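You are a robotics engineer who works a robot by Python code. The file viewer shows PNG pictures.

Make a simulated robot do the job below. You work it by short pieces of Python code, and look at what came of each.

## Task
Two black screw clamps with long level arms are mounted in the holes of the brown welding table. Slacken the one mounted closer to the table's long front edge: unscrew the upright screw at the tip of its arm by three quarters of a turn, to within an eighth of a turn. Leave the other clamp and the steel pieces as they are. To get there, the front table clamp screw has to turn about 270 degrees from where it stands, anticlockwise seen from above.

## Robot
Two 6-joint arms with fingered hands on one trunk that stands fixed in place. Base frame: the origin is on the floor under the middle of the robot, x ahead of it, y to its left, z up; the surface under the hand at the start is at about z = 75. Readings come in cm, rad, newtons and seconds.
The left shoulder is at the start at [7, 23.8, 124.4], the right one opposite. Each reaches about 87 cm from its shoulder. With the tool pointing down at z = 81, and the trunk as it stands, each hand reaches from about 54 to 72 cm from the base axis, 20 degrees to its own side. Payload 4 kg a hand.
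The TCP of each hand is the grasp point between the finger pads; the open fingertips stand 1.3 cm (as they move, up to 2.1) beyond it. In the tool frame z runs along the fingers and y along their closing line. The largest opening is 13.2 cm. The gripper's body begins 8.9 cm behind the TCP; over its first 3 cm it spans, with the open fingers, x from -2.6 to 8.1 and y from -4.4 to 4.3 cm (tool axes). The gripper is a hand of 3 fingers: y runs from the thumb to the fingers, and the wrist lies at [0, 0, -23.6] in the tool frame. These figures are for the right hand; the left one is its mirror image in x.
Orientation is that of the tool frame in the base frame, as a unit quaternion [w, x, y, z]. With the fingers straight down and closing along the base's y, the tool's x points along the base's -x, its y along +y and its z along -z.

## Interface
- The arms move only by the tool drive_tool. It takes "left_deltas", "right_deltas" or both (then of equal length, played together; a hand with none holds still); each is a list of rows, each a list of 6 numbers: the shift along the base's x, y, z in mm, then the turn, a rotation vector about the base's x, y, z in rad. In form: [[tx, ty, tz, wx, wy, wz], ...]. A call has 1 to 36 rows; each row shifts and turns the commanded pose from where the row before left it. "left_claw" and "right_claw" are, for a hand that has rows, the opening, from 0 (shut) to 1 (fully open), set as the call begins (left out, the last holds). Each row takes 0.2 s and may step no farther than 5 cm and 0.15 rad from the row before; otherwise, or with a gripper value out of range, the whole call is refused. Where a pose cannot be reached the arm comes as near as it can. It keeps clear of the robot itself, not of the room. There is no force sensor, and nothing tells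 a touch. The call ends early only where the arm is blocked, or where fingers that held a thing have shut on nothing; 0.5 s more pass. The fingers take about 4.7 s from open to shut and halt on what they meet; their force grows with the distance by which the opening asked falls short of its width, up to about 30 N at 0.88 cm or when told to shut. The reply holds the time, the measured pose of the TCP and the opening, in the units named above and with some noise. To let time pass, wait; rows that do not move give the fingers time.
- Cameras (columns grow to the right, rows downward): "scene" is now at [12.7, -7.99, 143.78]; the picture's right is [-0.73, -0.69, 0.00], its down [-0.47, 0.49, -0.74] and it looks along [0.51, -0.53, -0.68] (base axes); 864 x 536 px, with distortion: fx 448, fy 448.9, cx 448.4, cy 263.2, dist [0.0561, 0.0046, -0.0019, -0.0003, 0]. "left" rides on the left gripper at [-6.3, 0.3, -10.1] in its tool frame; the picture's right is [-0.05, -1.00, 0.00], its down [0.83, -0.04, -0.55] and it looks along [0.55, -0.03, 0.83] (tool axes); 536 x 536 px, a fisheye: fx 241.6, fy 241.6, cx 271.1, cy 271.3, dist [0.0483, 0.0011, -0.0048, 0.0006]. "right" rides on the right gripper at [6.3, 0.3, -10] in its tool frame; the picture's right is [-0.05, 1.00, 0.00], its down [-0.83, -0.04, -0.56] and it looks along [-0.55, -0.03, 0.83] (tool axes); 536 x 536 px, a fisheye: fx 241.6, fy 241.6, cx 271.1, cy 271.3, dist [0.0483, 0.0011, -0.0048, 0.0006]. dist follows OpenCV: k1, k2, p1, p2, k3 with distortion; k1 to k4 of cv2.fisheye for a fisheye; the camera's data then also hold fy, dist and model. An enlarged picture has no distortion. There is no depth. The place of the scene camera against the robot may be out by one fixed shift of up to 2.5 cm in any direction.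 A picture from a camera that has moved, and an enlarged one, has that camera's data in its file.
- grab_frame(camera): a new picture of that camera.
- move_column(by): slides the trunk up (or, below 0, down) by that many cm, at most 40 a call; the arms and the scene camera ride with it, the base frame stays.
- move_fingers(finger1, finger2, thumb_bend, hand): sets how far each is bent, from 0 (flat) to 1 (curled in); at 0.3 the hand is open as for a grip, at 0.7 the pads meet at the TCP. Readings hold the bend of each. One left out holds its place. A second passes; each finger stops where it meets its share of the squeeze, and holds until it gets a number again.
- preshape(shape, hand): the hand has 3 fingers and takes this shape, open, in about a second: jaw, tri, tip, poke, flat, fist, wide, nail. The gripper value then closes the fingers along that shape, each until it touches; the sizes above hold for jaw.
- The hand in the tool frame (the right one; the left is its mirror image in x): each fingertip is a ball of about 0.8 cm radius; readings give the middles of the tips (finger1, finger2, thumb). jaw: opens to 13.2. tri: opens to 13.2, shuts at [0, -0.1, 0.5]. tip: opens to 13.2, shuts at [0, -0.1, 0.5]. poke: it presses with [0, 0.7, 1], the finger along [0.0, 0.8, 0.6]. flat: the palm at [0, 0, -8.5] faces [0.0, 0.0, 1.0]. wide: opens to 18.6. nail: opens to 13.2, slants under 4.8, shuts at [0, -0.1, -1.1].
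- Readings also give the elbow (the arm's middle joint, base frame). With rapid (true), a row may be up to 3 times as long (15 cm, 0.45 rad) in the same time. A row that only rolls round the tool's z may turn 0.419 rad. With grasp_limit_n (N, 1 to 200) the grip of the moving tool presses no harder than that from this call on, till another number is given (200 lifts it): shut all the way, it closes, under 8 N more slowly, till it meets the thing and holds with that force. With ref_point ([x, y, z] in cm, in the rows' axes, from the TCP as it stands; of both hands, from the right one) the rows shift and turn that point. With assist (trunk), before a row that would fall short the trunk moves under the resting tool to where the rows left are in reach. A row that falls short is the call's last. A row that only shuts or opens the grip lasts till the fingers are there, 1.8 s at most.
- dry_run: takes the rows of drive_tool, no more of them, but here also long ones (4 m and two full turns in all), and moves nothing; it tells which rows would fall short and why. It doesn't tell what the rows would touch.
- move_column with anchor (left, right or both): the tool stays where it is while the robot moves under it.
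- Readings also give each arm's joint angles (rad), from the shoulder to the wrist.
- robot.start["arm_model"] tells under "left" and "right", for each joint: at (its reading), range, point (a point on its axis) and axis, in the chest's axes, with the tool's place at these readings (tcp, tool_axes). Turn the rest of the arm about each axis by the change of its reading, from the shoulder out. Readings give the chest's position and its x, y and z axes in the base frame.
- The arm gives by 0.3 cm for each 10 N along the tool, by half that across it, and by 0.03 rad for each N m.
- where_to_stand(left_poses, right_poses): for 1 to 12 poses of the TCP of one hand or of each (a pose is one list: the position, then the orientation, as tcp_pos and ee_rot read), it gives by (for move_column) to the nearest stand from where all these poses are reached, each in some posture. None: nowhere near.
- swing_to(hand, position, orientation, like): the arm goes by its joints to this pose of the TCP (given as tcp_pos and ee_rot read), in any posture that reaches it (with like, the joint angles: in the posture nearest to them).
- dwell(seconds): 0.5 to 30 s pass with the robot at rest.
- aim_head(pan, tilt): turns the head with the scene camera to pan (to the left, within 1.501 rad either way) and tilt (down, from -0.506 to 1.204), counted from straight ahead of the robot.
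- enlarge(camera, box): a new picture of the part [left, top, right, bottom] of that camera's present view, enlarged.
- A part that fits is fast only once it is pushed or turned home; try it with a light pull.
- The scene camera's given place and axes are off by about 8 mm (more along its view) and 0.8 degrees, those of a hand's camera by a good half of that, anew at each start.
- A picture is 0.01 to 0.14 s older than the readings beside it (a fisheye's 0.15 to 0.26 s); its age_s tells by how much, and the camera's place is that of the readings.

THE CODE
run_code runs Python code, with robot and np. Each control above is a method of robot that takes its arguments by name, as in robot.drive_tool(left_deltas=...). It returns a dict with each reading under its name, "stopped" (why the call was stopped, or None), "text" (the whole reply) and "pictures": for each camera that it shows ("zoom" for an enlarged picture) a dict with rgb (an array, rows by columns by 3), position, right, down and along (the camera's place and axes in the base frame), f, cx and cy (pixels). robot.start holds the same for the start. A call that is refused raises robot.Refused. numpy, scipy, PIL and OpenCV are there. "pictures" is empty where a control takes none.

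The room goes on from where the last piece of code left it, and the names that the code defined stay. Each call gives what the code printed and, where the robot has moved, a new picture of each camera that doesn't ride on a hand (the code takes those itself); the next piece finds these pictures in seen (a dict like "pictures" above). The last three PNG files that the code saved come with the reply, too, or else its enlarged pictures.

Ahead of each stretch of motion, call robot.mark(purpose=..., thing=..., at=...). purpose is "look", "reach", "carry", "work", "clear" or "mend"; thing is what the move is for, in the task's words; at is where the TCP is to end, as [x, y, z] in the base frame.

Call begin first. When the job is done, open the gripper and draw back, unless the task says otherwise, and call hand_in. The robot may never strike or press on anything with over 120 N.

Request:
begin()

```text
The code runs in /workdir/runs/start0.
t: 0.0
left_tcp_pos: [31.51, 32.59, 116.79]
left_ee_rot: [0.0, 0.0, 1.0, 0.0]
left_finger_gap: 13.2
left_shape: jaw
left_bend: [0.3, 0.3, 0.3]
left_fingertips: [[-1.08, 7.45, 0.56], [1.16, 7.4, 0.42], [-0.04, -7.5, 0.38]]
left_joint angles: [0.288, 2.344, 0.0, 2.335, -0.791, 1.309, -1.031]
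left_elbow: [3.36, 46.51, 146.83]
right_tcp_pos: [34.18, -41.77, 116.84]
right_ee_rot: [0.0, 0.0, 1.0, 0.0]
right_finger_gap: 13.2
right_shape: jaw
right_bend: [0.3, 0.3, 0.3]
right_fingertips: [[1.25, 7.44, 0.45], [-1.18, 7.42, 0.57], [0.01, -7.48, 0.4]]
right_joint angles: [0.445, 1.737, 0.0, 2.119, -1.196, 1.864, 2.138]
right_elbow: [7.49, -55.09, 130.75]
trunk travel left (down, up): [-68.9, 25.1]
chest position: [0.15, -0.09, 124.37]
chest axes: [[1.0, 0.0, -0.0012], [0.0, 1.0, 0.0003], [0.0012, -0.0003, 1.0]]
head pan, tilt: [-0.812, 0.742]
at 0 s; pictures: scene
```

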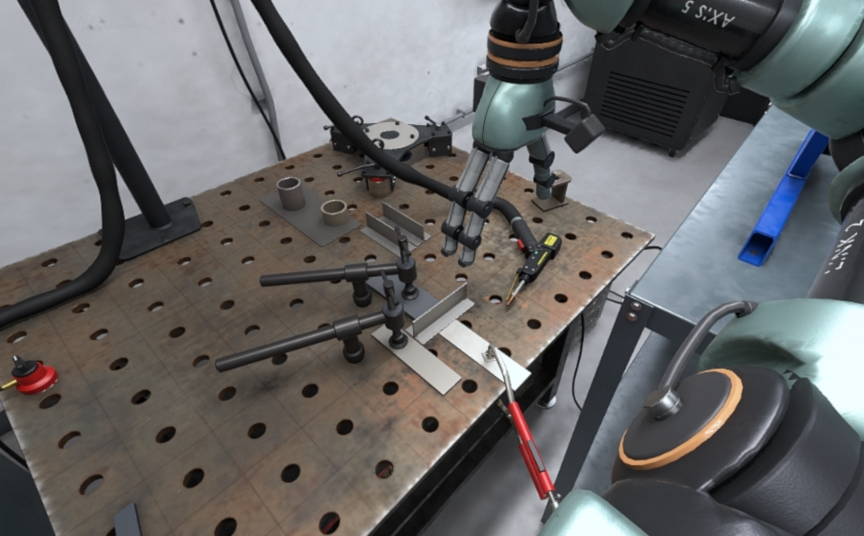

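```python
from PIL import Image
print(robot.start.keys())
p=robot.start['pictures']['scene']
print({k:v for k,v in p.items() if k!='rgb'})
print(robot.start['arm_model'])
r=robot.enlarge(camera='scene',box=[320,210,480,370])
z=r['pictures']['zoom']; print({k:v for k,v in z.items() if k!='rgb'}, z['rgb'].shape)
z0=z
Image.fromarray(z['rgb']).save('z0.png')
r=robot.enlarge(camera='scene',box=[190,150,570,440])
z1=r['pictures']['zoom']
Image.fromarray(z1['rgb']).save('z1.png')
r=robot.grab_frame(camera='right')
h0=r['pictures']['right']
print({k:v for k,v in h0.items() if k!='rgb'})
Image.fromarray(h0['rgb']).save('h0.png')
```

```text
dict_keys(['stopped', 'text', 't', 'left_tcp_pos', 'left_ee_rot', 'left_finger_gap', 'left_shape', 'left_bend', 'left_fingertips', 'left_joint angles', 'left_elbow', 'right_tcp_pos', 'right_ee_rot', 'right_finger_gap', 'right_shape', 'right_bend', 'right_fingertips', 'right_joint angles', 'right_elbow', 'trunk travel left (down, up)', 'chest position', 'chest axes', 'head pan, tilt', 'pictures', 'arm_model'])
{'position': array([ 12.7 ,  -7.99, 143.78]), 'right': array([-7.258e-01, -6.879e-01,  6.000e-04]), 'down': array([-0.4657,  0.4907, -0.7364]), 'along': array([ 0.5063, -0.5348, -0.6765]), 'f': 448.0, 'cx': 448.4, 'cy': 263.2, 'fy': 448.9, 'dist': array([ 0.0561,  0.0046, -0.0019, -0.0003,  0.    ]), 'model': 'radial', 'age_s': 0.044}
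{'left': {'at': [0.28728, 2.3438, 0.0, 2.3356, -0.79046, 1.3083, -1.03219], 'range': [[-1.15192, 2.96706], [-0.40143, 2.56563], [0.0, 0.0], [0.03491, 2.51327], [-2.86234, 2.86234], [-2.00713, 2.00713], [-3.00197, 3.00197]], 'point': [[6.85, 16.83, 0.05], [6.85, 23.81, 0.04], [4.94, 30.7, 6.48], [3.35, 46.76, 22.34], [13.28, 43.31, 21.77], [31.07, 32.67, 16.24], [31.07, 32.67, 10.74]], 'axis': [[0.0, -1.0, 0.0003], [0.9587, 0.0001, 0.2845], [0.0, 0.0, 0.0], [0.2037, 0.698, -0.6865], [-0.8293, 0.4957, 0.258], [0.5131, 0.8583, 0.0002], [-0.0014, 0.0007, 1.0]], 'slides': [False, False, False, False, False, False, False], 'tcp': [31.1, 32.66, -7.4], 'tool_axes': [[-1.0, 0.0002, -0.0014], [0.0002, 1.0, -0.0007], [0.0014, -0.0007, -1.0]]}, 'right': {'at': [0.44558, 1.7373, 0.0, 2.11953, -1.19468, 1.86366, 2.1375], 'range': [[-1.15192, 2.96706], [-0.40143, 2.56563], [0.0, 0.0], [0.03491, 2.51327], [-2.86234, 2.86234], [-2.00713, 2.00713], [-3.00197, 3.00197]], 'point': [[6.85, -16.74, 0.06], [6.85, -23.72, 0.06], [6.16, -33.21, 1.5], [7.25, -55.33, 6.16], [16.62, -52.66, 10.14], [33.93, -41.62, 16.38], [33.94, -41.62, 10.88]], 'axis': [[0.0, -1.0, 0.0003], [-0.9018, -0.0002, -0.4321], [0.0, 0.0, 0.0], [-0.4261, 0.1661, 0.8893], [0.8068, 0.5145, 0.2905], [-0.5372, 0.8435, -0.0019], [0.0025, -0.0007, -1.0]], 'slides': [False, False, False, False, False, False, False], 'tcp': [33.99, -41.63, -7.26], 'tool_axes': [[-1.0, -0.0004, -0.0025], [-0.0004, 1.0, -0.0007], [0.0025, -0.0007, -1.0]]}}
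{'position': array([ 12.7 ,  -7.99, 143.78]), 'right': array([-7.258e-01, -6.879e-01,  6.000e-04]), 'down': array([-0.4657,  0.4907, -0.7364]), 'along': array([ 0.5063, -0.5348, -0.6765]), 'f': 1512.0, 'cx': 594.3, 'cy': 178.6, 'age_s': 0.044} (538, 864, 3)
{'position': array([ 27.92, -41.71, 126.83]), 'right': array([ 0.0506,  0.9987, -0.0011]), 'down': array([ 0.8306, -0.0414,  0.5554]), 'along': array([ 0.5546, -0.029 , -0.8316]), 'f': 241.6, 'cx': 271.1, 'cy': 271.3, 'fy': 241.6, 'dist': array([ 0.0483,  0.0011, -0.0048,  0.0006]), 'model': 'fisheye', 'age_s': 0.191}
at 0 s; pictures: z0.png, z1.png, h0.png
```

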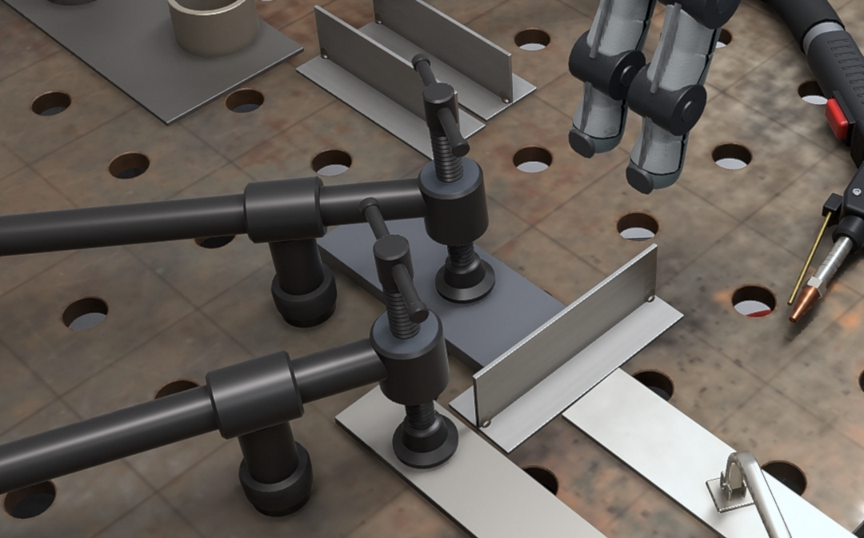

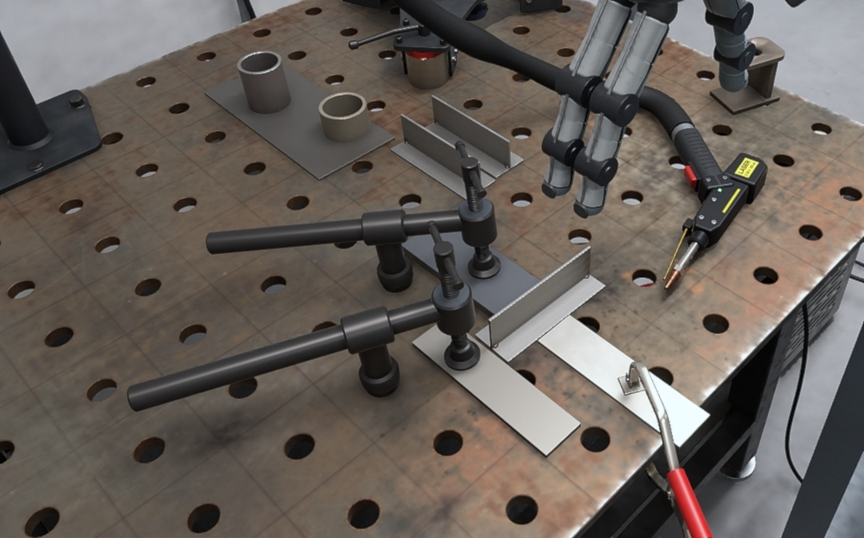

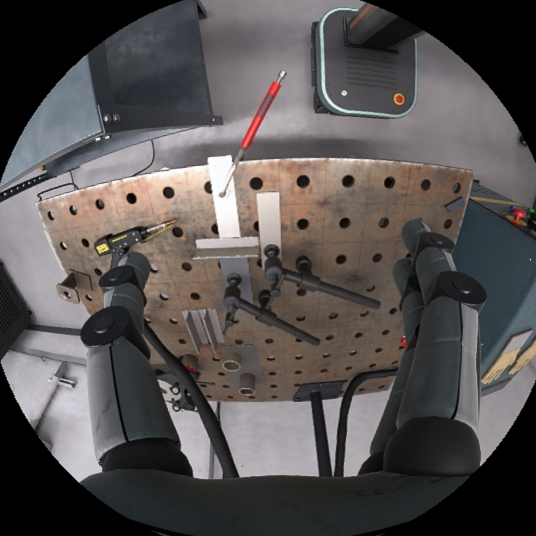

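```python
r=robot.enlarge(camera='right',box=[215,225,325,335])
hz=r['pictures']['zoom']; print({k:v for k,v in hz.items() if k!='rgb'}, hz['rgb'].shape)
Image.fromarray(hz['rgb']).save('hz.png')
r=robot.enlarge(camera='scene',box=[340,265,460,355])
sz=r['pictures']['zoom']; print({k:v for k,v in sz.items() if k!='rgb'}, sz['rgb'].shape)
Image.fromarray(sz['rgb']).save('sz.png')
r=robot.grab_frame(camera='left')
l0=r['pictures']['left']
print({k:v for k,v in l0.items() if k!='rgb'})
Image.fromarray(l0['rgb']).save('l0.png')
```

```text
{'position': array([ 27.92, -41.71, 126.83]), 'right': array([ 0.0506,  0.9987, -0.0011]), 'down': array([ 0.8306, -0.0414,  0.5554]), 'along': array([ 0.5546, -0.029 , -0.8316]), 'f': 1137.3, 'cx': 273.3, 'cy': 224.2, 'age_s': 0.191} (536, 536, 3)
{'position': array([ 12.7 ,  -7.99, 143.78]), 'right': array([-7.258e-01, -6.879e-01,  6.000e-04]), 'down': array([-0.4657,  0.4907, -0.7364]), 'along': array([ 0.5063, -0.5348, -0.6765]), 'f': 2683.8, 'cx': 720.6, 'cy': -10.7, 'age_s': 0.044} (538, 864, 3)
{'position': array([ 37.73,  33.05, 126.95]), 'right': array([ 5.080e-02, -9.987e-01, -4.000e-04]), 'down': array([-0.8306, -0.0425,  0.5552]), 'along': array([-0.5545, -0.0279, -0.8318]), 'f': 241.6, 'cx': 271.1, 'cy': 271.3, 'fy': 241.6, 'dist': array([ 0.0483,  0.0011, -0.0048,  0.0006]), 'model': 'fisheye', 'age_s': 0.214}
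at 0 s; pictures: hz.png, sz.png, l0.png
```

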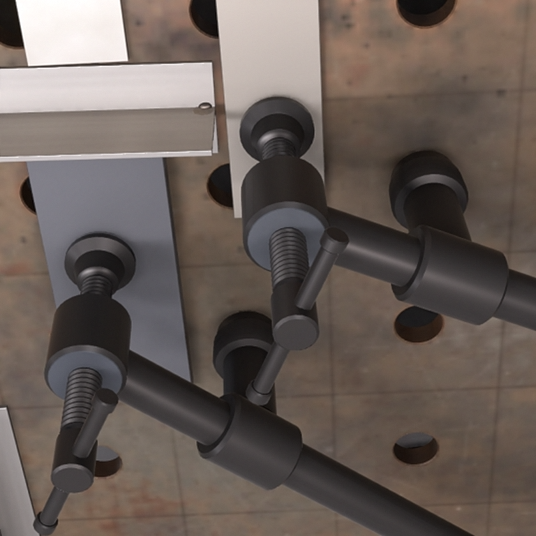

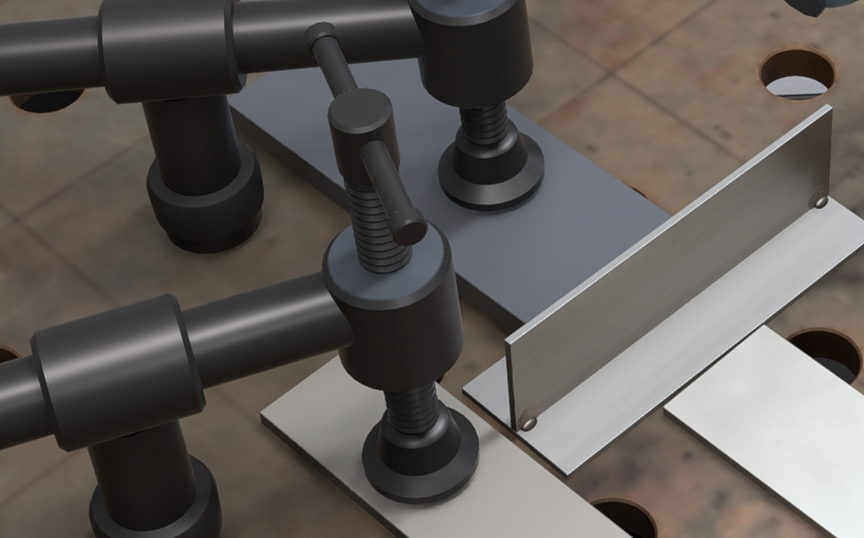

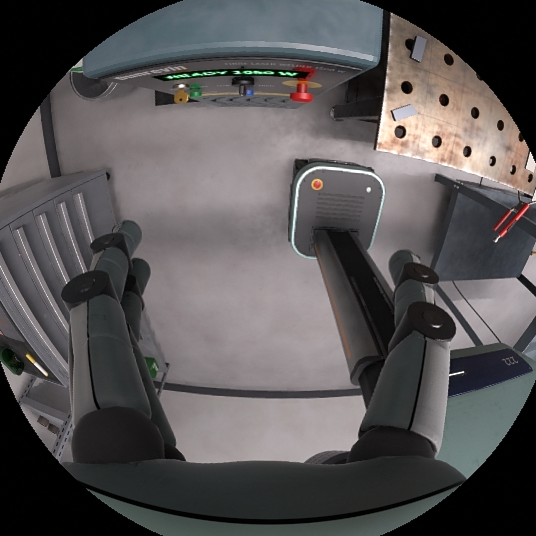

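```python
def ray(p,u,v):
    d=p['along']+p['right']*(u-p['cx'])/p['f']+p['down']*(v-p['cy'])/p.get('fy',p['f'])
    return np.array(p['position'],float),d/np.linalg.norm(d)
def tri(obs):
    A=np.zeros((3,3));b=np.zeros(3);rs=[ray(*o) for o in obs]
    for o,d in rs:
        M=np.eye(3)-np.outer(d,d);A+=M;b+=M@o
    x=np.linalg.solve(A,b)
    return x,[float(np.linalg.norm(np.cross(x-o,d))) for o,d in rs]
def onz(p,u,v,z):
    o,d=ray(p,u,v);return o+d*(z-o[2])/d[2]
def proj(p,x):
    d=np.array(x)-p['position'];z=d@p['along']
    return np.array([p['cx']+p['f']*(d@p['right'])/z,p['cy']+p['f']*(d@p['down'])/z])
np.set_printoptions(precision=3,suppress=True)
pts={'head top':((295,331),(360,108)),'near end':((334,240),(408,226)),'far end':((259,394),(320,37)),'nut top':((287,236),(385,262)),'foot':((277,128),(421,455)),'weld':((205,106),(528,423)),'plate corner':((235,217),(261,413))}
for k,(a,b) in pts.items():
    print(k,*tri([(hz,*a),(sz,*b)]))
pts2={'head top2':((72,478),(439,93)),'near2':((106,400),(459,147)),'far2':((45,524),(421,62))}
for k,(a,b) in pts2.items():
    print(k,*tri([(hz,*a),(z0,*b)]))
```

```text
head top [ 60.73  -42.437  85.92 ] [0.34335703763896525, 0.3433570376389386]
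near end [ 56.383 -40.531  85.222] [0.216201438683354, 0.21620143868334518]
far end [ 65.121 -44.338  84.959] [0.5309754820890186, 0.5309754820890301]
nut top [ 60.764 -42.743  78.396] [0.1846447165831543, 0.18464471658314066]
foot [ 60.497 -43.2    67.819] [0.031198548134303575, 0.031198548134272683]
weld [ 59.565 -47.447  66.485] [0.0663371956581919, 0.06633719565818982]
plate corner [ 77.107 -47.295  51.972] [0.0807334852243285, 0.08073348522432672]
head top2 [ 70.184 -54.211  84.824] [0.7981616093760399, 0.7981616093760372]
near2 [ 66.084 -52.097  83.875] [0.5600908780023208, 0.5600908780023197]
far2 [ 74.416 -56.397  83.892] [0.9179436796228176, 0.9179436796227963]
at 0 s; pictures: none, as the robot has not moved
```

```python
def zoom(cam,box,name=None):
    r=robot.enlarge(camera=cam,box=box); z=r['pictures']['zoom']
    if name: Image.fromarray(z['rgb']).save(name)
    return z
def info(z): print({k:v for k,v in z.items() if k!='rgb'}, z['rgb'].shape)
tz=zoom('right',[80,230,180,330],'tz.png');info(tz)
fz=zoom('right',[375,205,475,305],'fz.png');info(fz)
sf=zoom('scene',[420,140,580,275],'sf.png');info(sf)
print(r.keys())
```

```text
{'position': array([ 27.92, -41.71, 126.83]), 'right': array([ 0.051,  0.999, -0.001]), 'down': array([ 0.831, -0.041,  0.555]), 'along': array([ 0.555, -0.029, -0.832]), 'f': 898.0, 'cx': 888.9, 'cy': 226.1, 'age_s': 0.191} (536, 536, 3)
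{'position': array([ 27.92, -41.71, 126.83]), 'right': array([ 0.051,  0.999, -0.001]), 'down': array([ 0.831, -0.041,  0.555]), 'along': array([ 0.555, -0.029, -0.832]), 'f': 830.5, 'cx': -377.6, 'cy': 342.5, 'age_s': 0.191} (536, 536, 3)
{'position': array([ 12.7 ,  -7.99, 143.78]), 'right': array([-0.726, -0.688,  0.001]), 'down': array([-0.466,  0.491, -0.736]), 'along': array([ 0.506, -0.535, -0.676]), 'f': 1797.8, 'cx': 226.0, 'cy': 490.2, 'age_s': 0.044} (538, 864, 3)
dict_keys(['stopped', 'text', 'taken', 'pictures'])
at 0 s; pictures: tz.png, fz.png, sf.png
```

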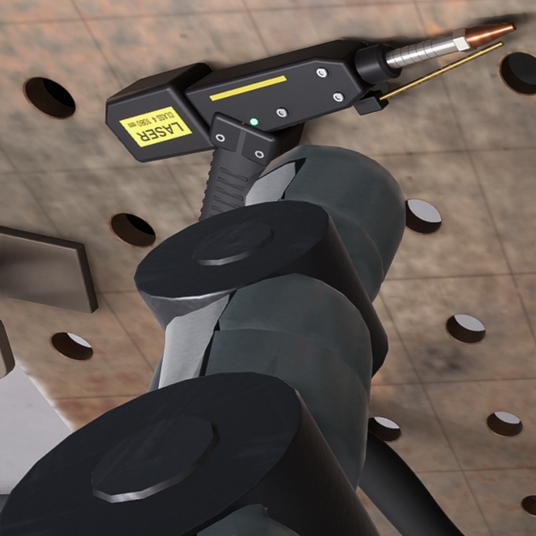

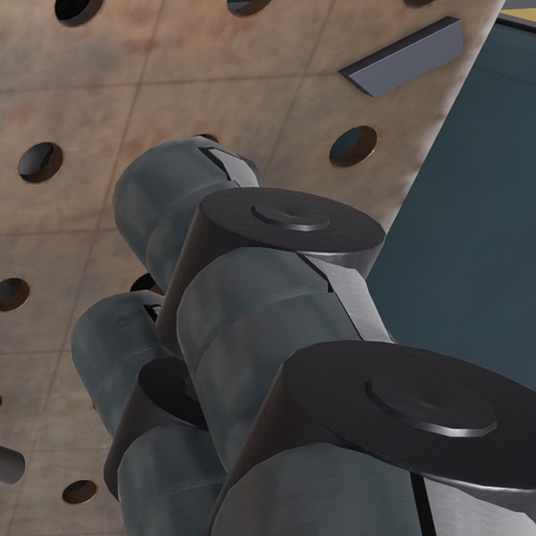

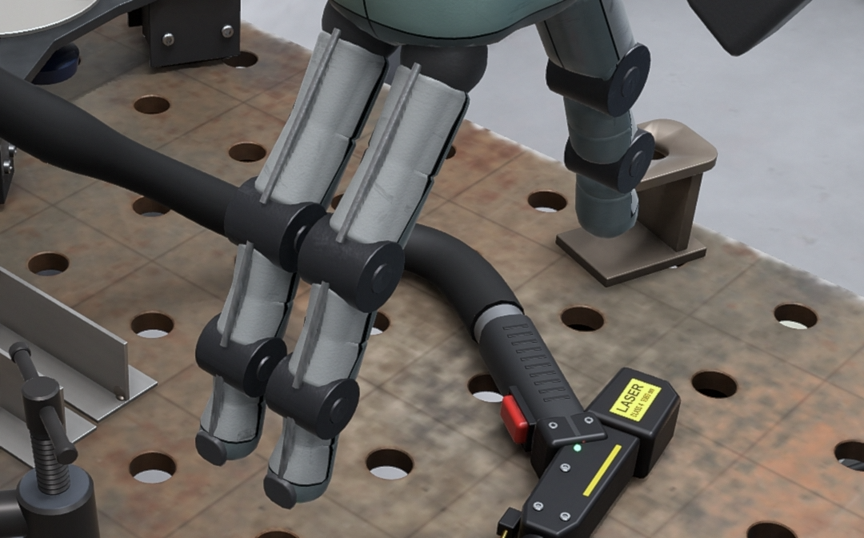

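```python
import cv2
from scipy.spatial.transform import Rotation as Rot
def projN(p,X):
    X=np.asarray(X,float);d=X-p['position']
    x=d@p['right'];y=d@p['down'];z=d@p['along']
    m=p.get('model')
    if m=='fisheye':
        rr=np.hypot(x,y)+1e-12;th=np.arctan2(rr,z);k=p['dist']
        td=th*(1+k[0]*th**2+k[1]*th**4+k[2]*th**6+k[3]*th**8)
        a=x/rr*td;b=y/rr*td
    elif m=='radial':
        a0=x/z;b0=y/z;k=p['dist'];r2=a0**2+b0**2;s=1+k[0]*r2+k[1]*r2**2+k[4]*r2**3
        a=a0*s+2*k[2]*a0*b0+k[3]*(r2+2*a0**2);b=b0*s+k[2]*(r2+2*b0**2)+2*k[3]*a0*b0
    else: a=x/z;b=y/z
    return np.stack([p['cx']+p['f']*a,p['cy']+p.get('fy',p['f'])*b],-1)
def ortho(p,z,x0=25,x1=115,y0=-110,y1=30,s=6):
    xs=x1-np.arange(int((x1-x0)*s))/s;ys=y1-np.arange(int((y1-y0)*s))/s
    X=np.stack(np.broadcast_arrays(xs[:,None],ys[None,:],z),-1).astype(float)
    uv=projN(p,X).astype(np.float32)
    return cv2.remap(p['rgb'],uv[...,0],uv[...,1],cv2.INTER_CUBIC)
s0=robot.start['pictures']['scene']
for n,p in (('os',s0),('or',h0),('ol',l0)):
    Image.fromarray(ortho(p,75.)).save(n+'.png')
def qR(q): return Rot.from_quat([q[1],q[2],q[3],q[0]]).as_matrix()
st=robot.start
tips=np.array(st['right_tcp_pos'])+np.array(st['right_fingertips'])@qR(st['right_ee_rot']).T
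print(tips);print(projN(sf,tips),projN(fz,tips[:2]),projN(tz,tips[2]))
```

```text
[[ 32.93 -34.33 116.39]
 [ 35.36 -34.35 116.27]
 [ 34.17 -49.25 116.44]]
[[369.457 398.916]
 [293.952 358.795]
 [672.847 136.745]] [[186.241 199.047]
 [128.67  343.15 ]] [364.134 206.632]
at 0 s; pictures: os.png, or.png, ol.png
```

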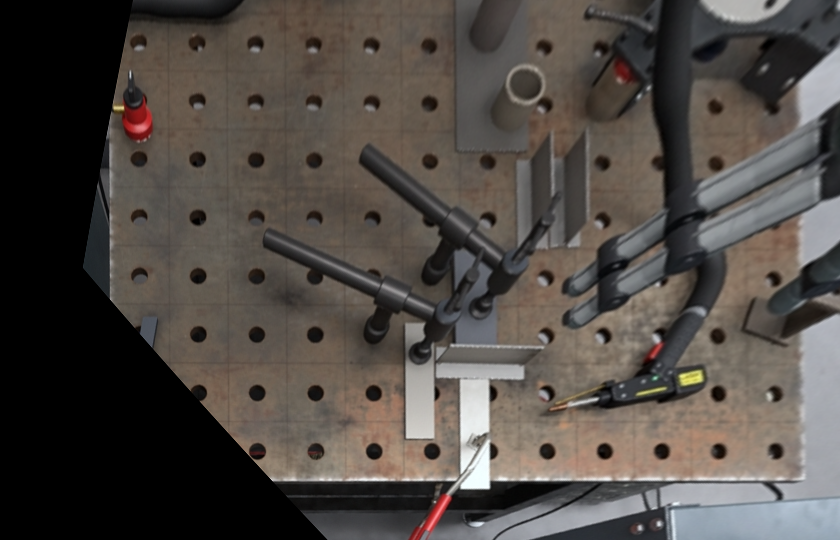

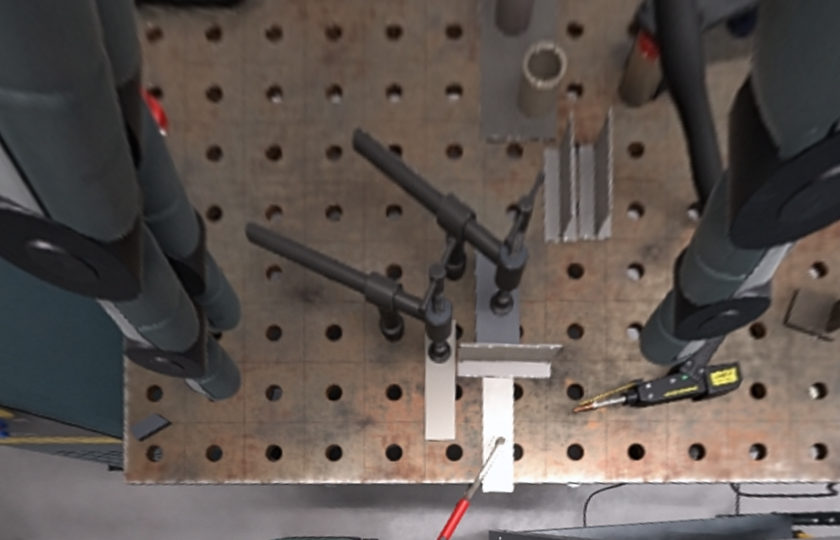

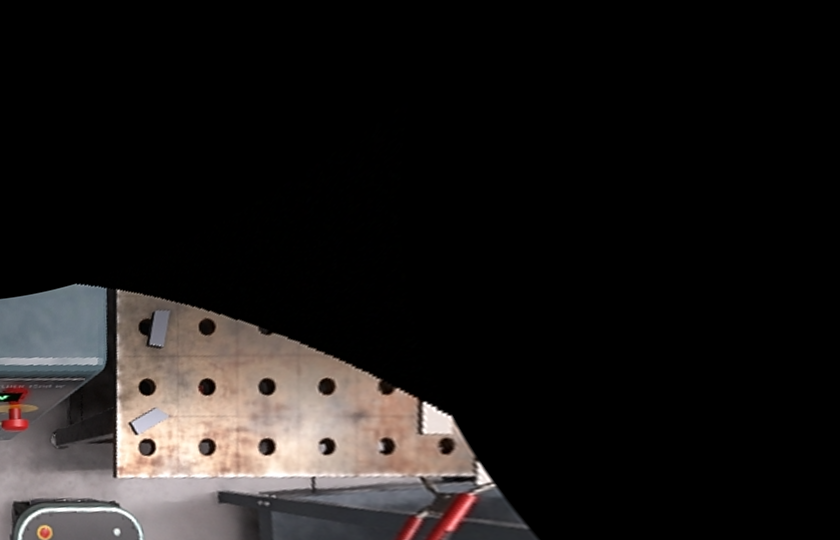

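```python
from scipy.optimize import least_squares, minimize
from scipy import ndimage as ndi
def fit_hole(z,c,zt=75.,half=2.6,s=25):
    n=int(2*half*s);g=(np.arange(n)-n/2)/s
    X=np.stack(np.broadcast_arrays(c[0]+g[:,None],c[1]+g[None,:],zt),-1).astype(float)
    uv=projN(z,X).astype(np.float32)
    im=cv2.remap(z['rgb'],uv[...,0],uv[...,1],cv2.INTER_LINEAR,borderMode=cv2.BORDER_REPLICATE)
    f=cv2.GaussianBlur(im.astype(np.float32),(0,0),1.0)
    a=np.linspace(0,2*np.pi,72,endpoint=False);ca,sa=np.cos(a),np.sin(a)
    def samp(i,j): return np.stack([ndi.map_coordinates(f[...,k],[i,j],order=1,mode='nearest') for k in range(3)],-1)
    def edge(p):
        i,j,r=p
        return np.linalg.norm(samp(i+(r+1.5)*ca,j+(r+1.5)*sa)-samp(i+(r-1.5)*ca,j+(r-1.5)*sa),axis=-1)
    def sc(p): return -np.mean(np.sqrt(edge(p)))
    gi=np.stack([ndi.sobel(f[...,k],0) for k in range(3)],-1);gj=np.stack([ndi.sobel(f[...,k],1) for k in range(3)],-1)
    mag=np.sqrt(np.sqrt((gi**2+gj**2).sum(-1)))
    best=None
    for r0 in (1.33*s,1.37*s,1.41*s):
        m=int(r0+3);k=np.hypot(*np.mgrid[-m:m+1,-m:m+1]);k=np.exp(-(k-r0)**2/1.).astype(np.float32);k/=k.sum()
        R=cv2.filter2D(mag,-1,k,borderType=cv2.BORDER_CONSTANT)
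        i,j=np.unravel_index(R.argmax(),R.shape)
        if best is None or R.max()>best[0]: best=(R.max(),i,j,r0)
    x0=np.array(best[1:],float)
    o=minimize(sc,x0,method='Nelder-Mead',options=dict(initial_simplex=np.vstack([x0,x0+np.eye(3)*0.7]),xatol=.05,fatol=1e-3))
    i,j,r=o.x
    vis=im.copy();cv2.circle(vis,(int(round(j)),int(round(i))),int(round(r)),(0,255,0),1)
    return np.array([c[0]+(i-n/2)/s,c[1]+(j-n/2)/s,zt]),r/s,np.percentile(edge(o.x),15),vis
def collect(cam,p,guess,ijs,hb=22):
    out=[];vis=[]
    for ij in ijs:
        c=guess(*ij);u,v=projN(p,[c[0],c[1],75.])
        H,W=p['rgb'].shape[:2]
        if not(hb<u<W-hb and hb<v<H-hb): continue
        try: z=zoom(cam,[int(u-hb),int(v-hb),int(u+hb),int(v+hb)])
        except robot.Refused as e: print(e);continue
        P,r,q,vi=fit_hole(z,c)
        d=P-z['position'];d/=np.linalg.norm(d)
        dc=np.array([d@z['right'],d@z['down'],d@z['along']])
        cv2.putText(vi,f'{ij[0]},{ij[1]} {r:.2f} {q:.0f}',(2,12),0,0.4,(255,255,0))
        out.append((ij,dc,P,r,q));vis.append(vi)
    while len(vis)%7: vis.append(np.zeros_like(vis[0]))
    return out,np.vstack([np.hstack(vis[k:k+7]) for k in range(0,len(vis),7)])
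gr=lambda i,j:(39.6+10*i,4.5-10.04*j)
ijr=[(0,j) for j in (0,1,2,3,4,5,7,8,9,10,11)]+[(1,j) for j in (0,2,3,4,10,11)]+[(2,2),(2,3),(2,7),(3,7),(3,8),(4,1),(4,2),(4,3),(4,4),(4,8),(5,1),(5,2),(5,3),(5,5),(5,8),(6,2),(6,3),(6,5)]
obs_r,v=collect('right',h0,gr,ijr);Image.fromarray(v).save('vr.png')
gs=lambda i,j:(39.7+9.7*i,6.3+0.08*i-9.6*j)
ijs=[(0,j) for j in (2,3,4,5,7,8,9,10,11)]+[(1,j) for j in (2,3,4,10,11)]+[(2,1),(2,2),(2,3),(2,7),(3,0),(3,1),(3,2),(3,7),(4,0),(4,1),(4,2),(4,3),(4,4),(4,8),(5,1),(5,2),(5,3),(5,5),(5,8),(6,2),(6,5)]
obs_s,v=collect('scene',s0,gs,ijs,hb=28);Image.fromarray(v).save('vs.png')
gl=lambda i,j:(40.5+10*i,5.5-10*j)
obs_l,v=collect('left',l0,gl,[(0,0),(0,1),(0,2),(0,3),(0,4),(1,0),(1,1),(1,2),(1,3),(2,1)],hb=16);Image.fromarray(v).save('vl.png')
```

```text
at 0 s; pictures: vr.png, vs.png, vl.png
```

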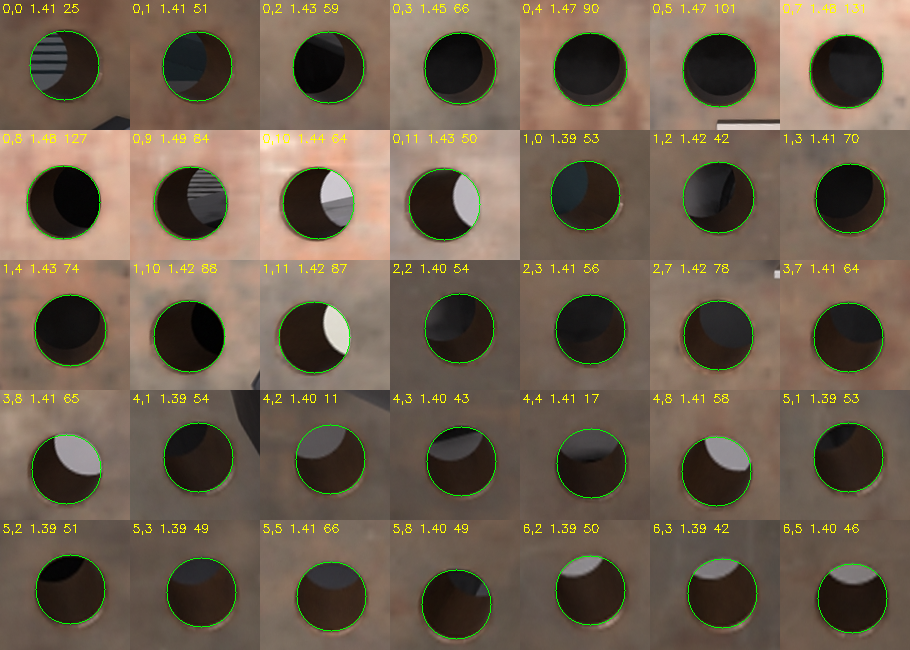

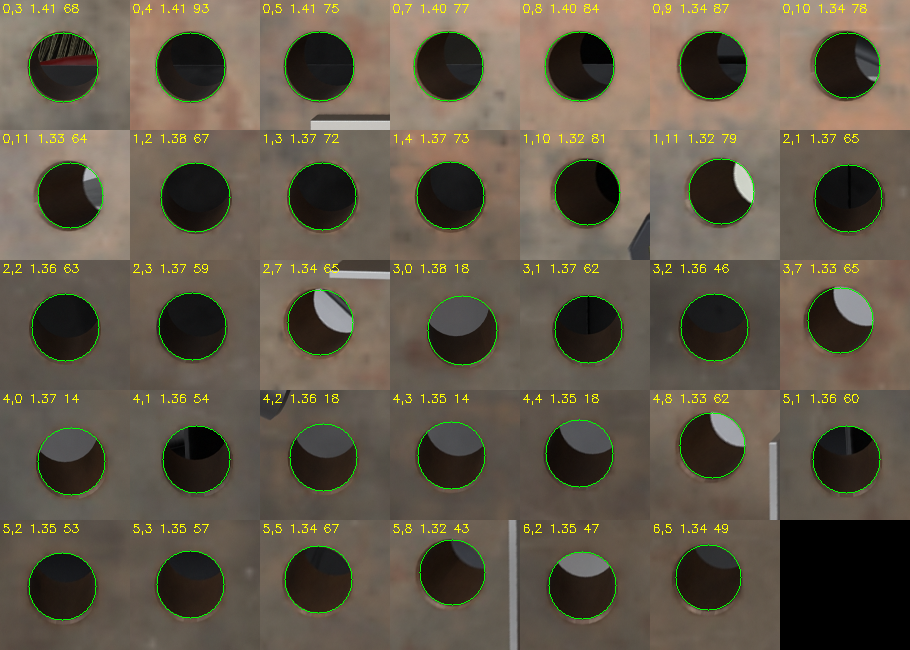

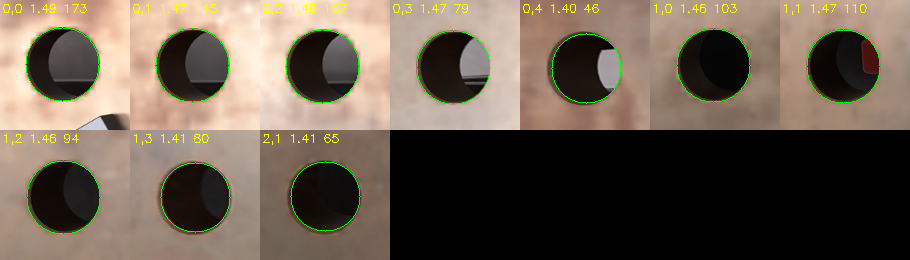

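```python
def camR(p): 
    R=np.stack([p['right'],p['down'],p['along']],1);u,_,vt=np.linalg.svd(R);return u@vt
def hole(ij): return np.array([40+10*ij[0],5-10*ij[1],75.])   # "table" frame
def pnp(p,obs):
    R0=camR(p);X=np.array([hole(o[0]) for o in obs]);D=np.array([o[1] for o in obs]);D/=np.linalg.norm(D,axis=1)[:,None]
    def res(x):
        R=Rot.from_rotvec(x[3:]).as_matrix()@R0
        d=(X-p['position']-x[:3])@R;d/=np.linalg.norm(d,axis=1)[:,None]
        return ((d-D)*1000).ravel()
    o=least_squares(res,np.zeros(6),loss='soft_l1')
    print('shift',o.x[:3],'rot deg',np.degrees(o.x[3:]),'rms mrad',np.sqrt(np.mean(o.fun**2)))
    return o.x
def corr(p,x):
    R=Rot.from_rotvec(x[3:]).as_matrix()@camR(p);q=dict(p)
    q.update(position=p['position']+x[:3],right=R[:,0],down=R[:,1],along=R[:,2]);return q
xr=pnp(h0,obs_r);xs=pnp(s0,obs_s);xl=pnp(l0,obs_l)
P={}
for k,(a,b) in pts.items():
    P[k],e=tri([(corr(hz,xr),*a),(corr(sz,xs),*b)]);print(k,P[k],e[0])
for k,(a,b) in pts2.items():
    P[k],e=tri([(corr(hz,xr),*a),(corr(z0,xs),*b)]);print(k,P[k],e[0])
d=P['far end']-P['near end'];print(np.degrees(np.arctan2(d[1],d[0])),np.linalg.norm(d))
d=P['far2']-P['near2'];print(np.degrees(np.arctan2(d[1],d[0])),np.linalg.norm(d))
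print(projN(corr(sf,xs),tips),projN(corr(fz,xr),tips[:2]),projN(corr(tz,xr),tips[2]))
```

```text
shift [ 0.277  0.194 -0.301] rot deg [ 0.377 -0.031 -0.093] rms mrad 0.1380979867479628
shift [-0.768 -0.936  1.487] rot deg [-0.771 -0.305 -0.275] rms mrad 0.09478004887652412
shift [-0.379 -0.191 -0.447] rot deg [-0.361 -0.077 -0.25 ] rms mrad 0.12066343485925952
head top [ 56.504 -41.949  91.819] 0.052318932749561654
near end [ 52.751 -40.298  91.023] 0.0054764464774626235
far end [ 60.325 -43.596  91.077] 0.004091425425431812
nut top [ 56.443 -42.157  85.263] 0.037392065291997664
foot [ 56.15  -42.502  75.981] 0.04279293442832218
weld [ 54.948 -46.083  75.451] 0.014644639951767829
plate corner [ 70.271 -45.891  62.919] 0.2837816167117674
head top2 [ 63.763 -51.81   92.033] 0.01963509437165644
near2 [ 60.153 -49.954  91.262] 0.024010074152743206
far2 [ 67.484 -53.721  91.199] 0.01337954748801475
-23.529805173464407 8.260190212934537
-27.194742120612162 8.24207525595908
[[304.163 474.173]
 [231.759 433.322]
 [609.716 209.413]] [[184.676 187.091]
 [125.755 336.802]] [325.068 204.492]
at 0 s; pictures: none, as the robot has not moved
```

```python
def circ(c,r,ax=(0,0,1),n=60):
    ax=np.array(ax,float);ax/=np.linalg.norm(ax);u=np.cross(ax,[1,0.1,0.03]);u/=np.linalg.norm(u);v=np.cross(ax,u)
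    a=np.linspace(0,2*np.pi,n);return np.array(c)+r*(np.cos(a)[:,None]*u+np.sin(a)[:,None]*v)
def draw(z,curves,name,k=2,crop=None):
    im=cv2.resize(z['rgb'],None,fx=k,fy=k,interpolation=cv2.INTER_CUBIC)
    im=(255*(im/255.)**0.7).astype(np.uint8)
    for c in curves:
        uv=(projN(z,c)+0.5)*k-0.5
        cv2.polylines(im,[np.round(uv*16).astype(np.int32)],False,(0,255,0),1,cv2.LINE_AA,4)
    if crop: im=im[crop[1]*k:crop[3]*k,crop[0]*k:crop[2]*k]
    Image.fromarray(im).save(name)
cur=[circ(P['head top'],0.8),circ(P['nut top'],1.6),circ(P['foot'],1.85),np.array([P['head top'],[*P['head top'][:2],75.5]]),circ(hole((2,4)),1.4),np.array([hole((2,4)),hole((2,4))+[0,0,10]])]
draw(corr(hz,xr),cur,'a.png',crop=[200,60,536,430])
draw(corr(sz,xs),cur,'b.png',crop=[0,0,560,538])
az=zoom('right',[250,225,390,365],'az.png')
```

```text
at 0 s; pictures: a.png, b.png, az.png
```

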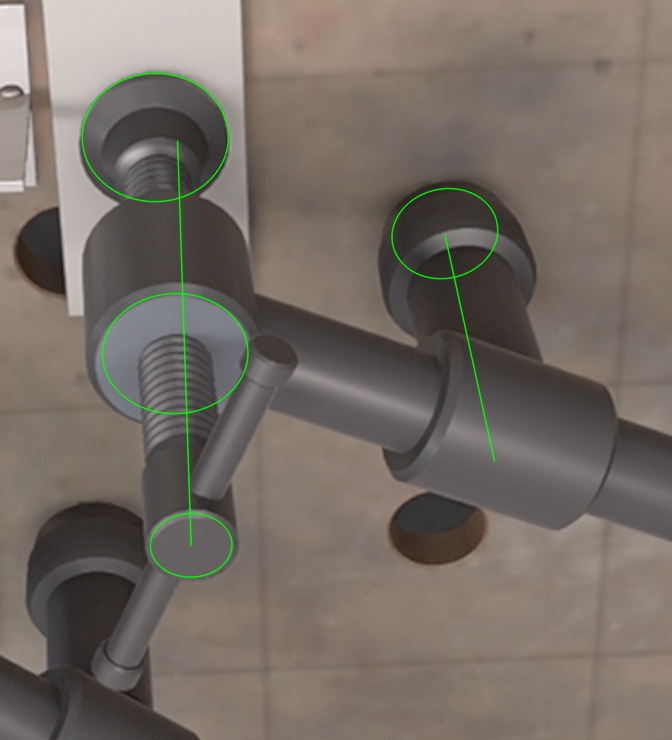

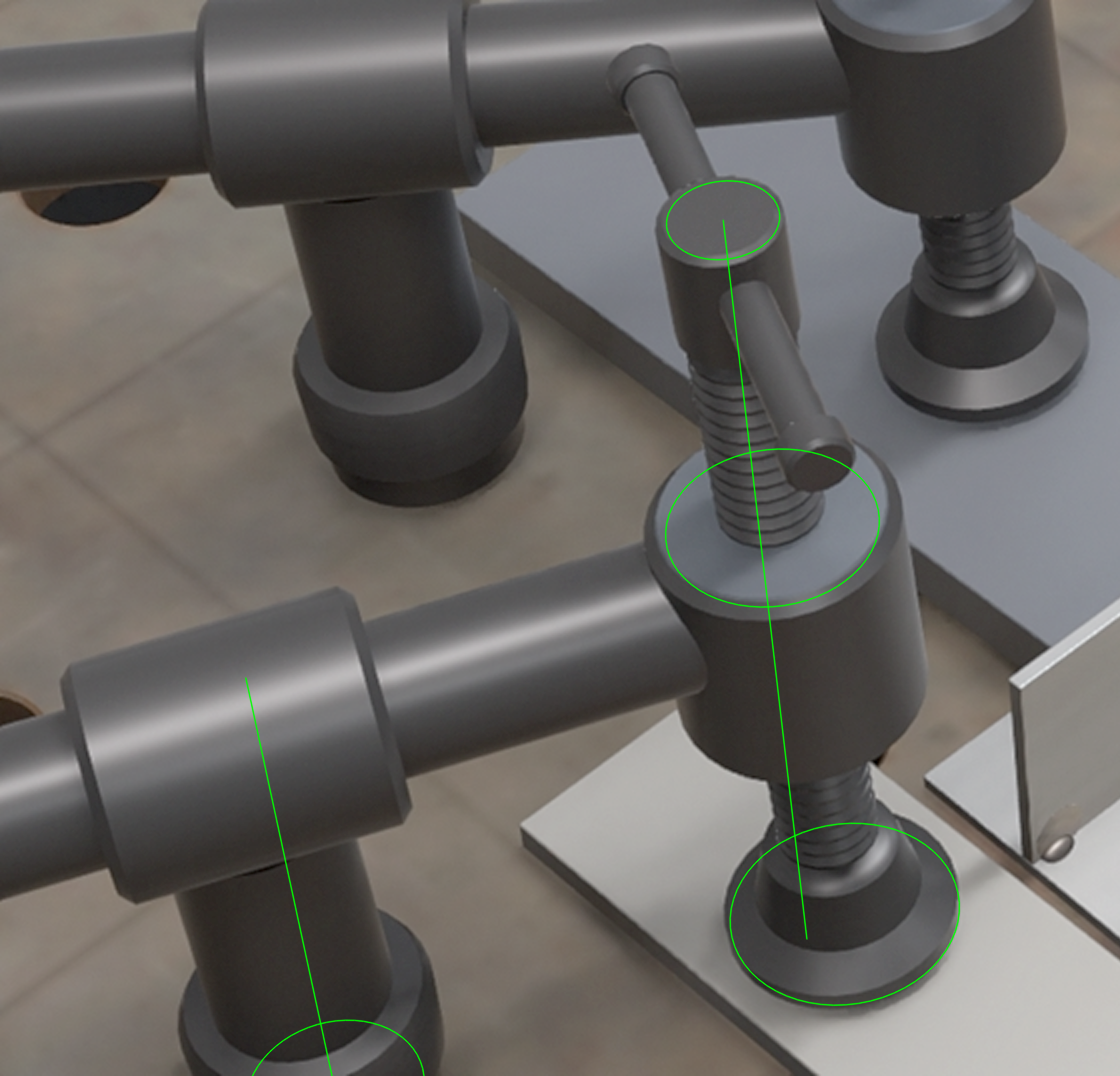

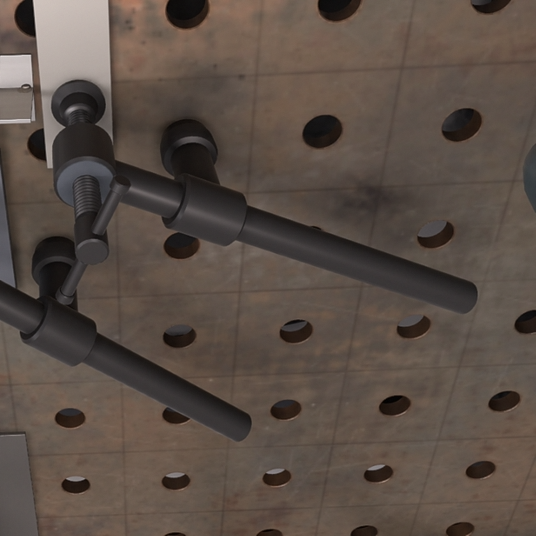

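```python
for k,a,b in [('foot2',(100,264),(465,279)),('nut2',(85,371),(451,181))]:
    P[k],e=tri([(corr(hz,xr),*a),(corr(z0,xs),*b)]);print(k,P[k],e[0])
for k,a,b in [('armend',(469,298),(134,398)),('armend2',(244,429),(211,243)),('sleeve',(207,209),(367,328)),('sleeve2',(59,331),(384,227))]:
    P[k],e=tri([(corr(az,xr),*a),(corr(z1,xs),*b)]);print(k,P[k],e[0])
am=robot.start['arm_model']['right']
def fk(q,chest=None,cax=None):
    chest=np.array(st['chest position']) if chest is None else np.array(chest)
    cax=np.array(st['chest axes']).T
    R=np.eye(3);t=np.zeros(3);pts=[]
    for i in range(7):
        a=np.array(am['axis'][i]);p=np.array(am['point'][i]);pts.append(R@p+t)
        if np.linalg.norm(a)<.5: continue
        Ri=Rot.from_rotvec(a/np.linalg.norm(a)*(q[i]-am['at'][i])).as_matrix()
        t=t+R@(p-Ri@p);R=R@Ri
    return chest+cax@(R@np.array(am['tcp'])+t),cax@R@np.array(am['tool_axes']).T,chest+np.array(pts)@cax.T
def ik(p,R,q0):
    def res(x):
        q=np.insert(x,2,0);pp,RR,_=fk(q)
        return np.r_[pp-p,30*Rot.from_matrix(RR@R.T).as_rotvec()]
    o=least_squares(res,np.delete(q0,2));return np.insert(o.x,2,0),np.linalg.norm(o.fun)
Rdown=qR([0,0,1,0]);Rz=lambda a:Rot.from_rotvec([0,0,a]).as_matrix()
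q0=np.array(st['right_joint angles'])
for zz in (100,91.3):
    q,e=ik(np.array([56.5,-41.95,zz]),Rz(np.radians(-23.5))@Rdown,q0);print(q,e,fk(q)[2][3])
rows=[[223,-2,-170,0,0,np.radians(-23.5)],[0,0,-85,0,0,0]]+[[0,0,0,0,0,np.radians(29)]]*10
print(robot.dry_run(right_deltas=rows)['text'])
```

```text
foot2 [ 63.363 -52.395  76.909] 0.0007027430185043038
nut2 [ 63.723 -52.161  85.158] 0.012401106149227435
armend [ 69.085 -15.853  83.289] 0.03347554319349224
armend2 [ 82.056 -30.753  83.291] 0.07231102721855137
sleeve [ 59.867 -34.565  84.077] 0.07983069448087413
sleeve2 [ 70.332 -44.667  83.636] 0.010987169281697549
[ 0.813  0.462  0.     1.388 -2.748  2.217  1.879] 5.2911984669947976e-14 [ 29.894 -38.098 106.856]
[ 0.667  0.445  0.     1.34  -2.755  2.027  1.871] 5.0427182066655385e-14 [ 27.251 -37.613 103.535]
right hand would fall short: row 1, 2, 3, 4, 5, 6, 7, 8, 9, 10, 11, 12 (row 1: joint 2 at its end (1 is at the shoulder); short by 6.7 cm and 0.105 rad; the last pose is in reach with the trunk moved by 5.0 cm; with assist the robot looks for a place from which the rows are in reach)
right fingertips at the last pose, as now bent (base frame): [[63.9, -41.1, 91.0], [63.8, -43.5, 91.0], [49.0, -41.4, 91.1]]
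at 0 s; pictures: scene
```

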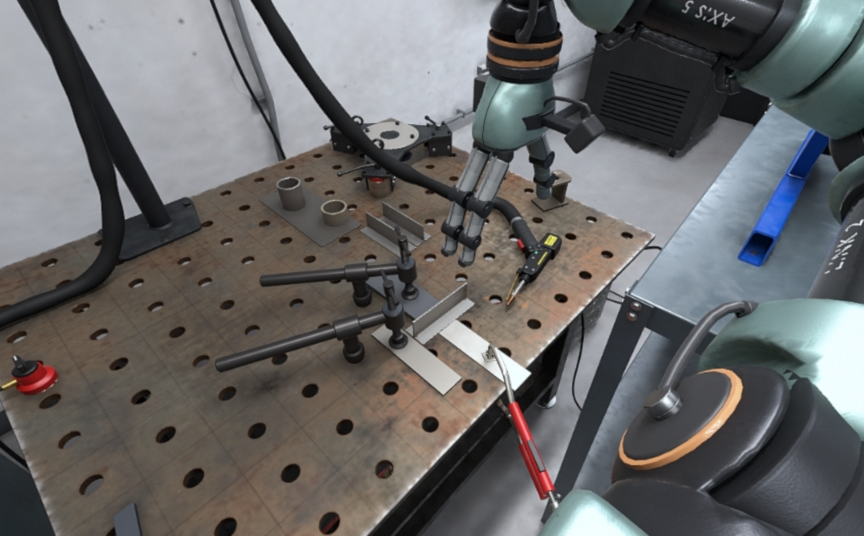

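```python
ax1=P['head top']-P['foot'];ax1/=np.linalg.norm(ax1);print(ax1)
def tilt(ax):
    v=np.cross([0,0,1],ax);return Rot.from_rotvec(v/np.linalg.norm(v)*np.arcsin(np.linalg.norm(v))).as_matrix()
Rg=tilt(ax1)@Rz(np.radians(-23.5))@Rdown
C=np.array([56.5,-41.97,91.3])
for up in (8,10,12,14,16):
    for h in (0,6,10):
        q,e=ik(C+h*ax1-[0,0,up],Rg,np.array([.667,.445,0,1.34,-2.755,2.027,1.87]));print(up,h,q,fk(q)[2][3]+[0,0,up])
up=14
q1,e=ik(C+6*ax1-[0,0,up],Rg,np.array([.667,.445,0,1.34,-2.755,2.027,1.87]))
for s in np.linspace(0,1,11):
    p_,R_,pt=fk(q0+(q1-q0)*s);print(p_+[0,0,up],R_[:,2],pt[3]+[0,0,up])
def sph(z,c,r):
    d=np.array(c)-z['position'];L=np.linalg.norm(d);return circ(np.array(c)-d/L*r*r/L,r*np.sqrt(1-r*r/L/L),d)
a=corr(tz,xr);draw(a,[sph(a,tips[2],.8)],'a.png',k=1)
a=corr(fz,xr);draw(a,[sph(a,t,.8) for t in tips[:2]],'b.png',k=1)
a=corr(sf,xs);draw(a,[sph(a,t,.8) for t in tips],'c.png',k=1)
```

```text
[0.022 0.035 0.999]
8 0 [ 0.6    0.386  0.     1.207 -2.853  1.846  1.832] [ 26.231 -35.885 109.591]
8 6 [ 0.659  0.406  0.     1.301 -2.835  1.997  1.849] [ 27.398 -36.49  110.973]
8 10 [ 0.715  0.415  0.     1.34  -2.83   2.09   1.855] [ 28.494 -36.731 112.224]
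10 0 [ 0.588  0.376  0.     1.164 -2.863  1.793  1.824] [ 26.041 -35.576 111.272]
10 6 [ 0.637  0.399  0.     1.274 -2.842  1.948  1.845] [ 26.98  -36.257 112.45 ]
10 10 [ 0.687  0.409  0.     1.322 -2.834  2.044  1.853] [ 27.96  -36.566 113.569]
12 0 [ 0.581  0.365  0.     1.115 -2.874  1.737  1.815] [ 25.945 -35.249 113.03 ]
12 6 [ 0.619  0.39   0.     1.241 -2.85   1.898  1.839] [ 26.63  -35.997 113.993]
12 10 [ 0.662  0.402  0.     1.299 -2.839  1.996  1.85 ] [ 27.481 -36.366 114.98 ]
14 0 [ 0.579  0.353  0.     1.059 -2.885  1.679  1.806] [ 25.954 -34.908 114.874]
14 6 [ 0.603  0.38   0.     1.204 -2.859  1.846  1.832] [ 26.356 -35.713 115.605]
14 10 [ 0.64   0.394  0.     1.271 -2.846  1.948  1.845] [ 27.063 -36.136 116.458]
16 0 [ 0.581  0.342  0.     0.994 -2.896  1.617  1.796] [ 26.085 -34.556 116.817]
16 6 [ 0.592  0.37   0.     1.16  -2.869  1.792  1.825] [ 26.165 -35.408 117.29 ]
16 10 [ 0.621  0.386  0.     1.239 -2.854  1.897  1.84 ] [ 26.713 -35.879 118.002]
[ 34.146 -41.751 131.042] [ 0.001 -0.001 -1.   ] [  7.415 -55.423 144.496]
[ 38.492 -44.095 130.002] [ 0.108  0.022 -0.994] [  9.242 -55.851 140.628]
[ 42.422 -46.398 128.411] [ 0.19   0.036 -0.981] [ 11.2   -55.69  136.804]
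[ 45.905 -48.478 126.134] [ 0.246  0.041 -0.968] [ 13.25  -54.943 133.099]
[ 48.925 -50.115 123.123] [ 0.275  0.039 -0.961] [ 15.349 -53.623 129.581]
[ 51.466 -51.088 119.421] [ 0.277  0.032 -0.96 ] [ 17.452 -51.756 126.317]
[ 53.516 -51.207 115.164] [ 0.254  0.024 -0.967] [ 19.512 -49.375 123.366]
[ 55.061 -50.343 110.561] [ 0.209  0.015 -0.978] [ 21.48  -46.524 120.78 ]
[ 56.091 -48.444 105.869] [ 0.144  0.003 -0.99 ] [ 23.308 -43.255 118.603]
[ 56.608 -45.546 101.361] [ 0.065 -0.012 -0.998] [ 24.948 -39.629 116.869]
[ 56.634 -41.76   97.295] [-0.022 -0.035 -0.999] [ 26.356 -35.713 115.605]
at 0 s; pictures: a.png, b.png, c.png
```

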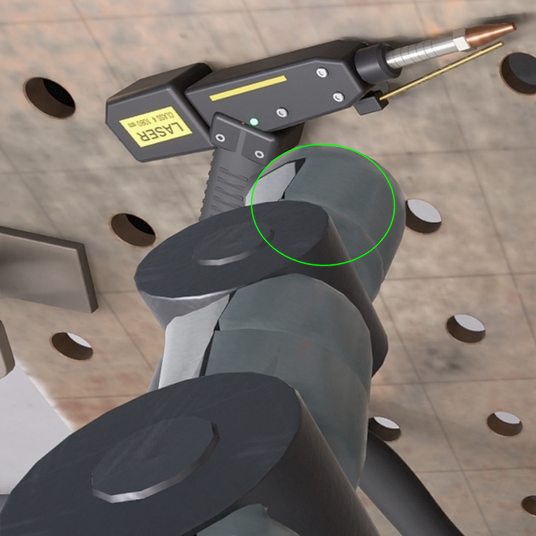

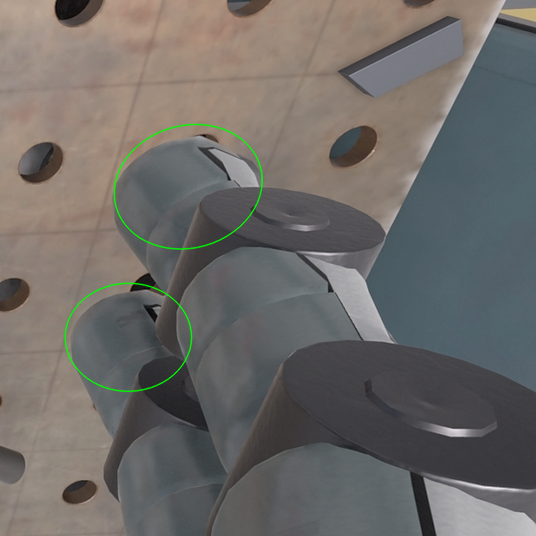

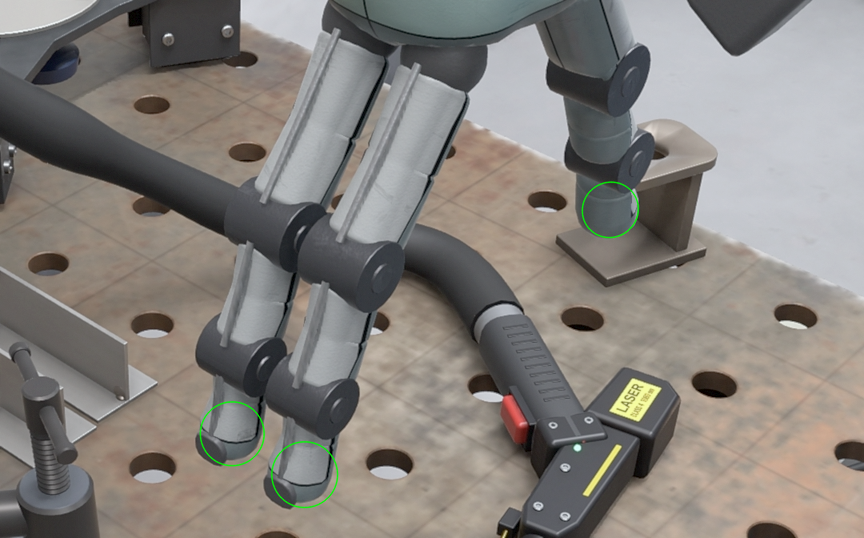

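```python
Rg=Rz(np.radians(-23.5))@Rdown
for up in (8,9,10,11,12):
    for h in (0,6,10):
        q,e=ik(C+[0,0,h-up],Rg,np.array([.667,.445,0,1.34,-2.755,2.027,1.87]));print(up,h,q)
def Rq(R):
    q=Rot.from_matrix(R).as_quat();return [float(q[3]),float(q[0]),float(q[1]),float(q[2])]
print(robot.where_to_stand(right_poses=[[*map(float,C+[0,0,h]),*Rq(Rg)] for h in (0,6,10)])['text'])
```

```text
8 0 [ 0.585  0.409  0.     1.221 -2.791  1.83   1.839]
8 6 [ 0.642  0.438  0.     1.317 -2.762  1.979  1.865]
8 10 [ 0.696  0.452  0.     1.358 -2.749  2.072  1.876]
9 0 [ 0.579  0.404  0.     1.2   -2.797  1.804  1.834]
9 6 [ 0.63   0.434  0.     1.304 -2.766  1.956  1.861]
9 10 [ 0.681  0.449  0.     1.35  -2.752  2.049  1.874]
10 0 [ 0.574  0.398  0.     1.178 -2.802  1.777  1.829]
10 6 [ 0.619  0.429  0.     1.29  -2.771  1.931  1.858]
10 10 [ 0.667  0.445  0.     1.34  -2.755  2.026  1.871]
11 0 [ 0.57   0.392  0.     1.155 -2.808  1.75   1.823]
11 6 [ 0.609  0.424  0.     1.275 -2.776  1.907  1.853]
11 10 [ 0.654  0.442  0.     1.329 -2.758  2.003  1.868]
12 0 [ 0.566  0.386  0.     1.13  -2.814  1.723  1.817]
12 6 [ 0.6    0.42   0.     1.258 -2.781  1.882  1.849]
12 10 [ 0.642  0.438  0.     1.317 -2.762  1.979  1.865]
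by: 20.0
at 0 s; pictures: scene
```

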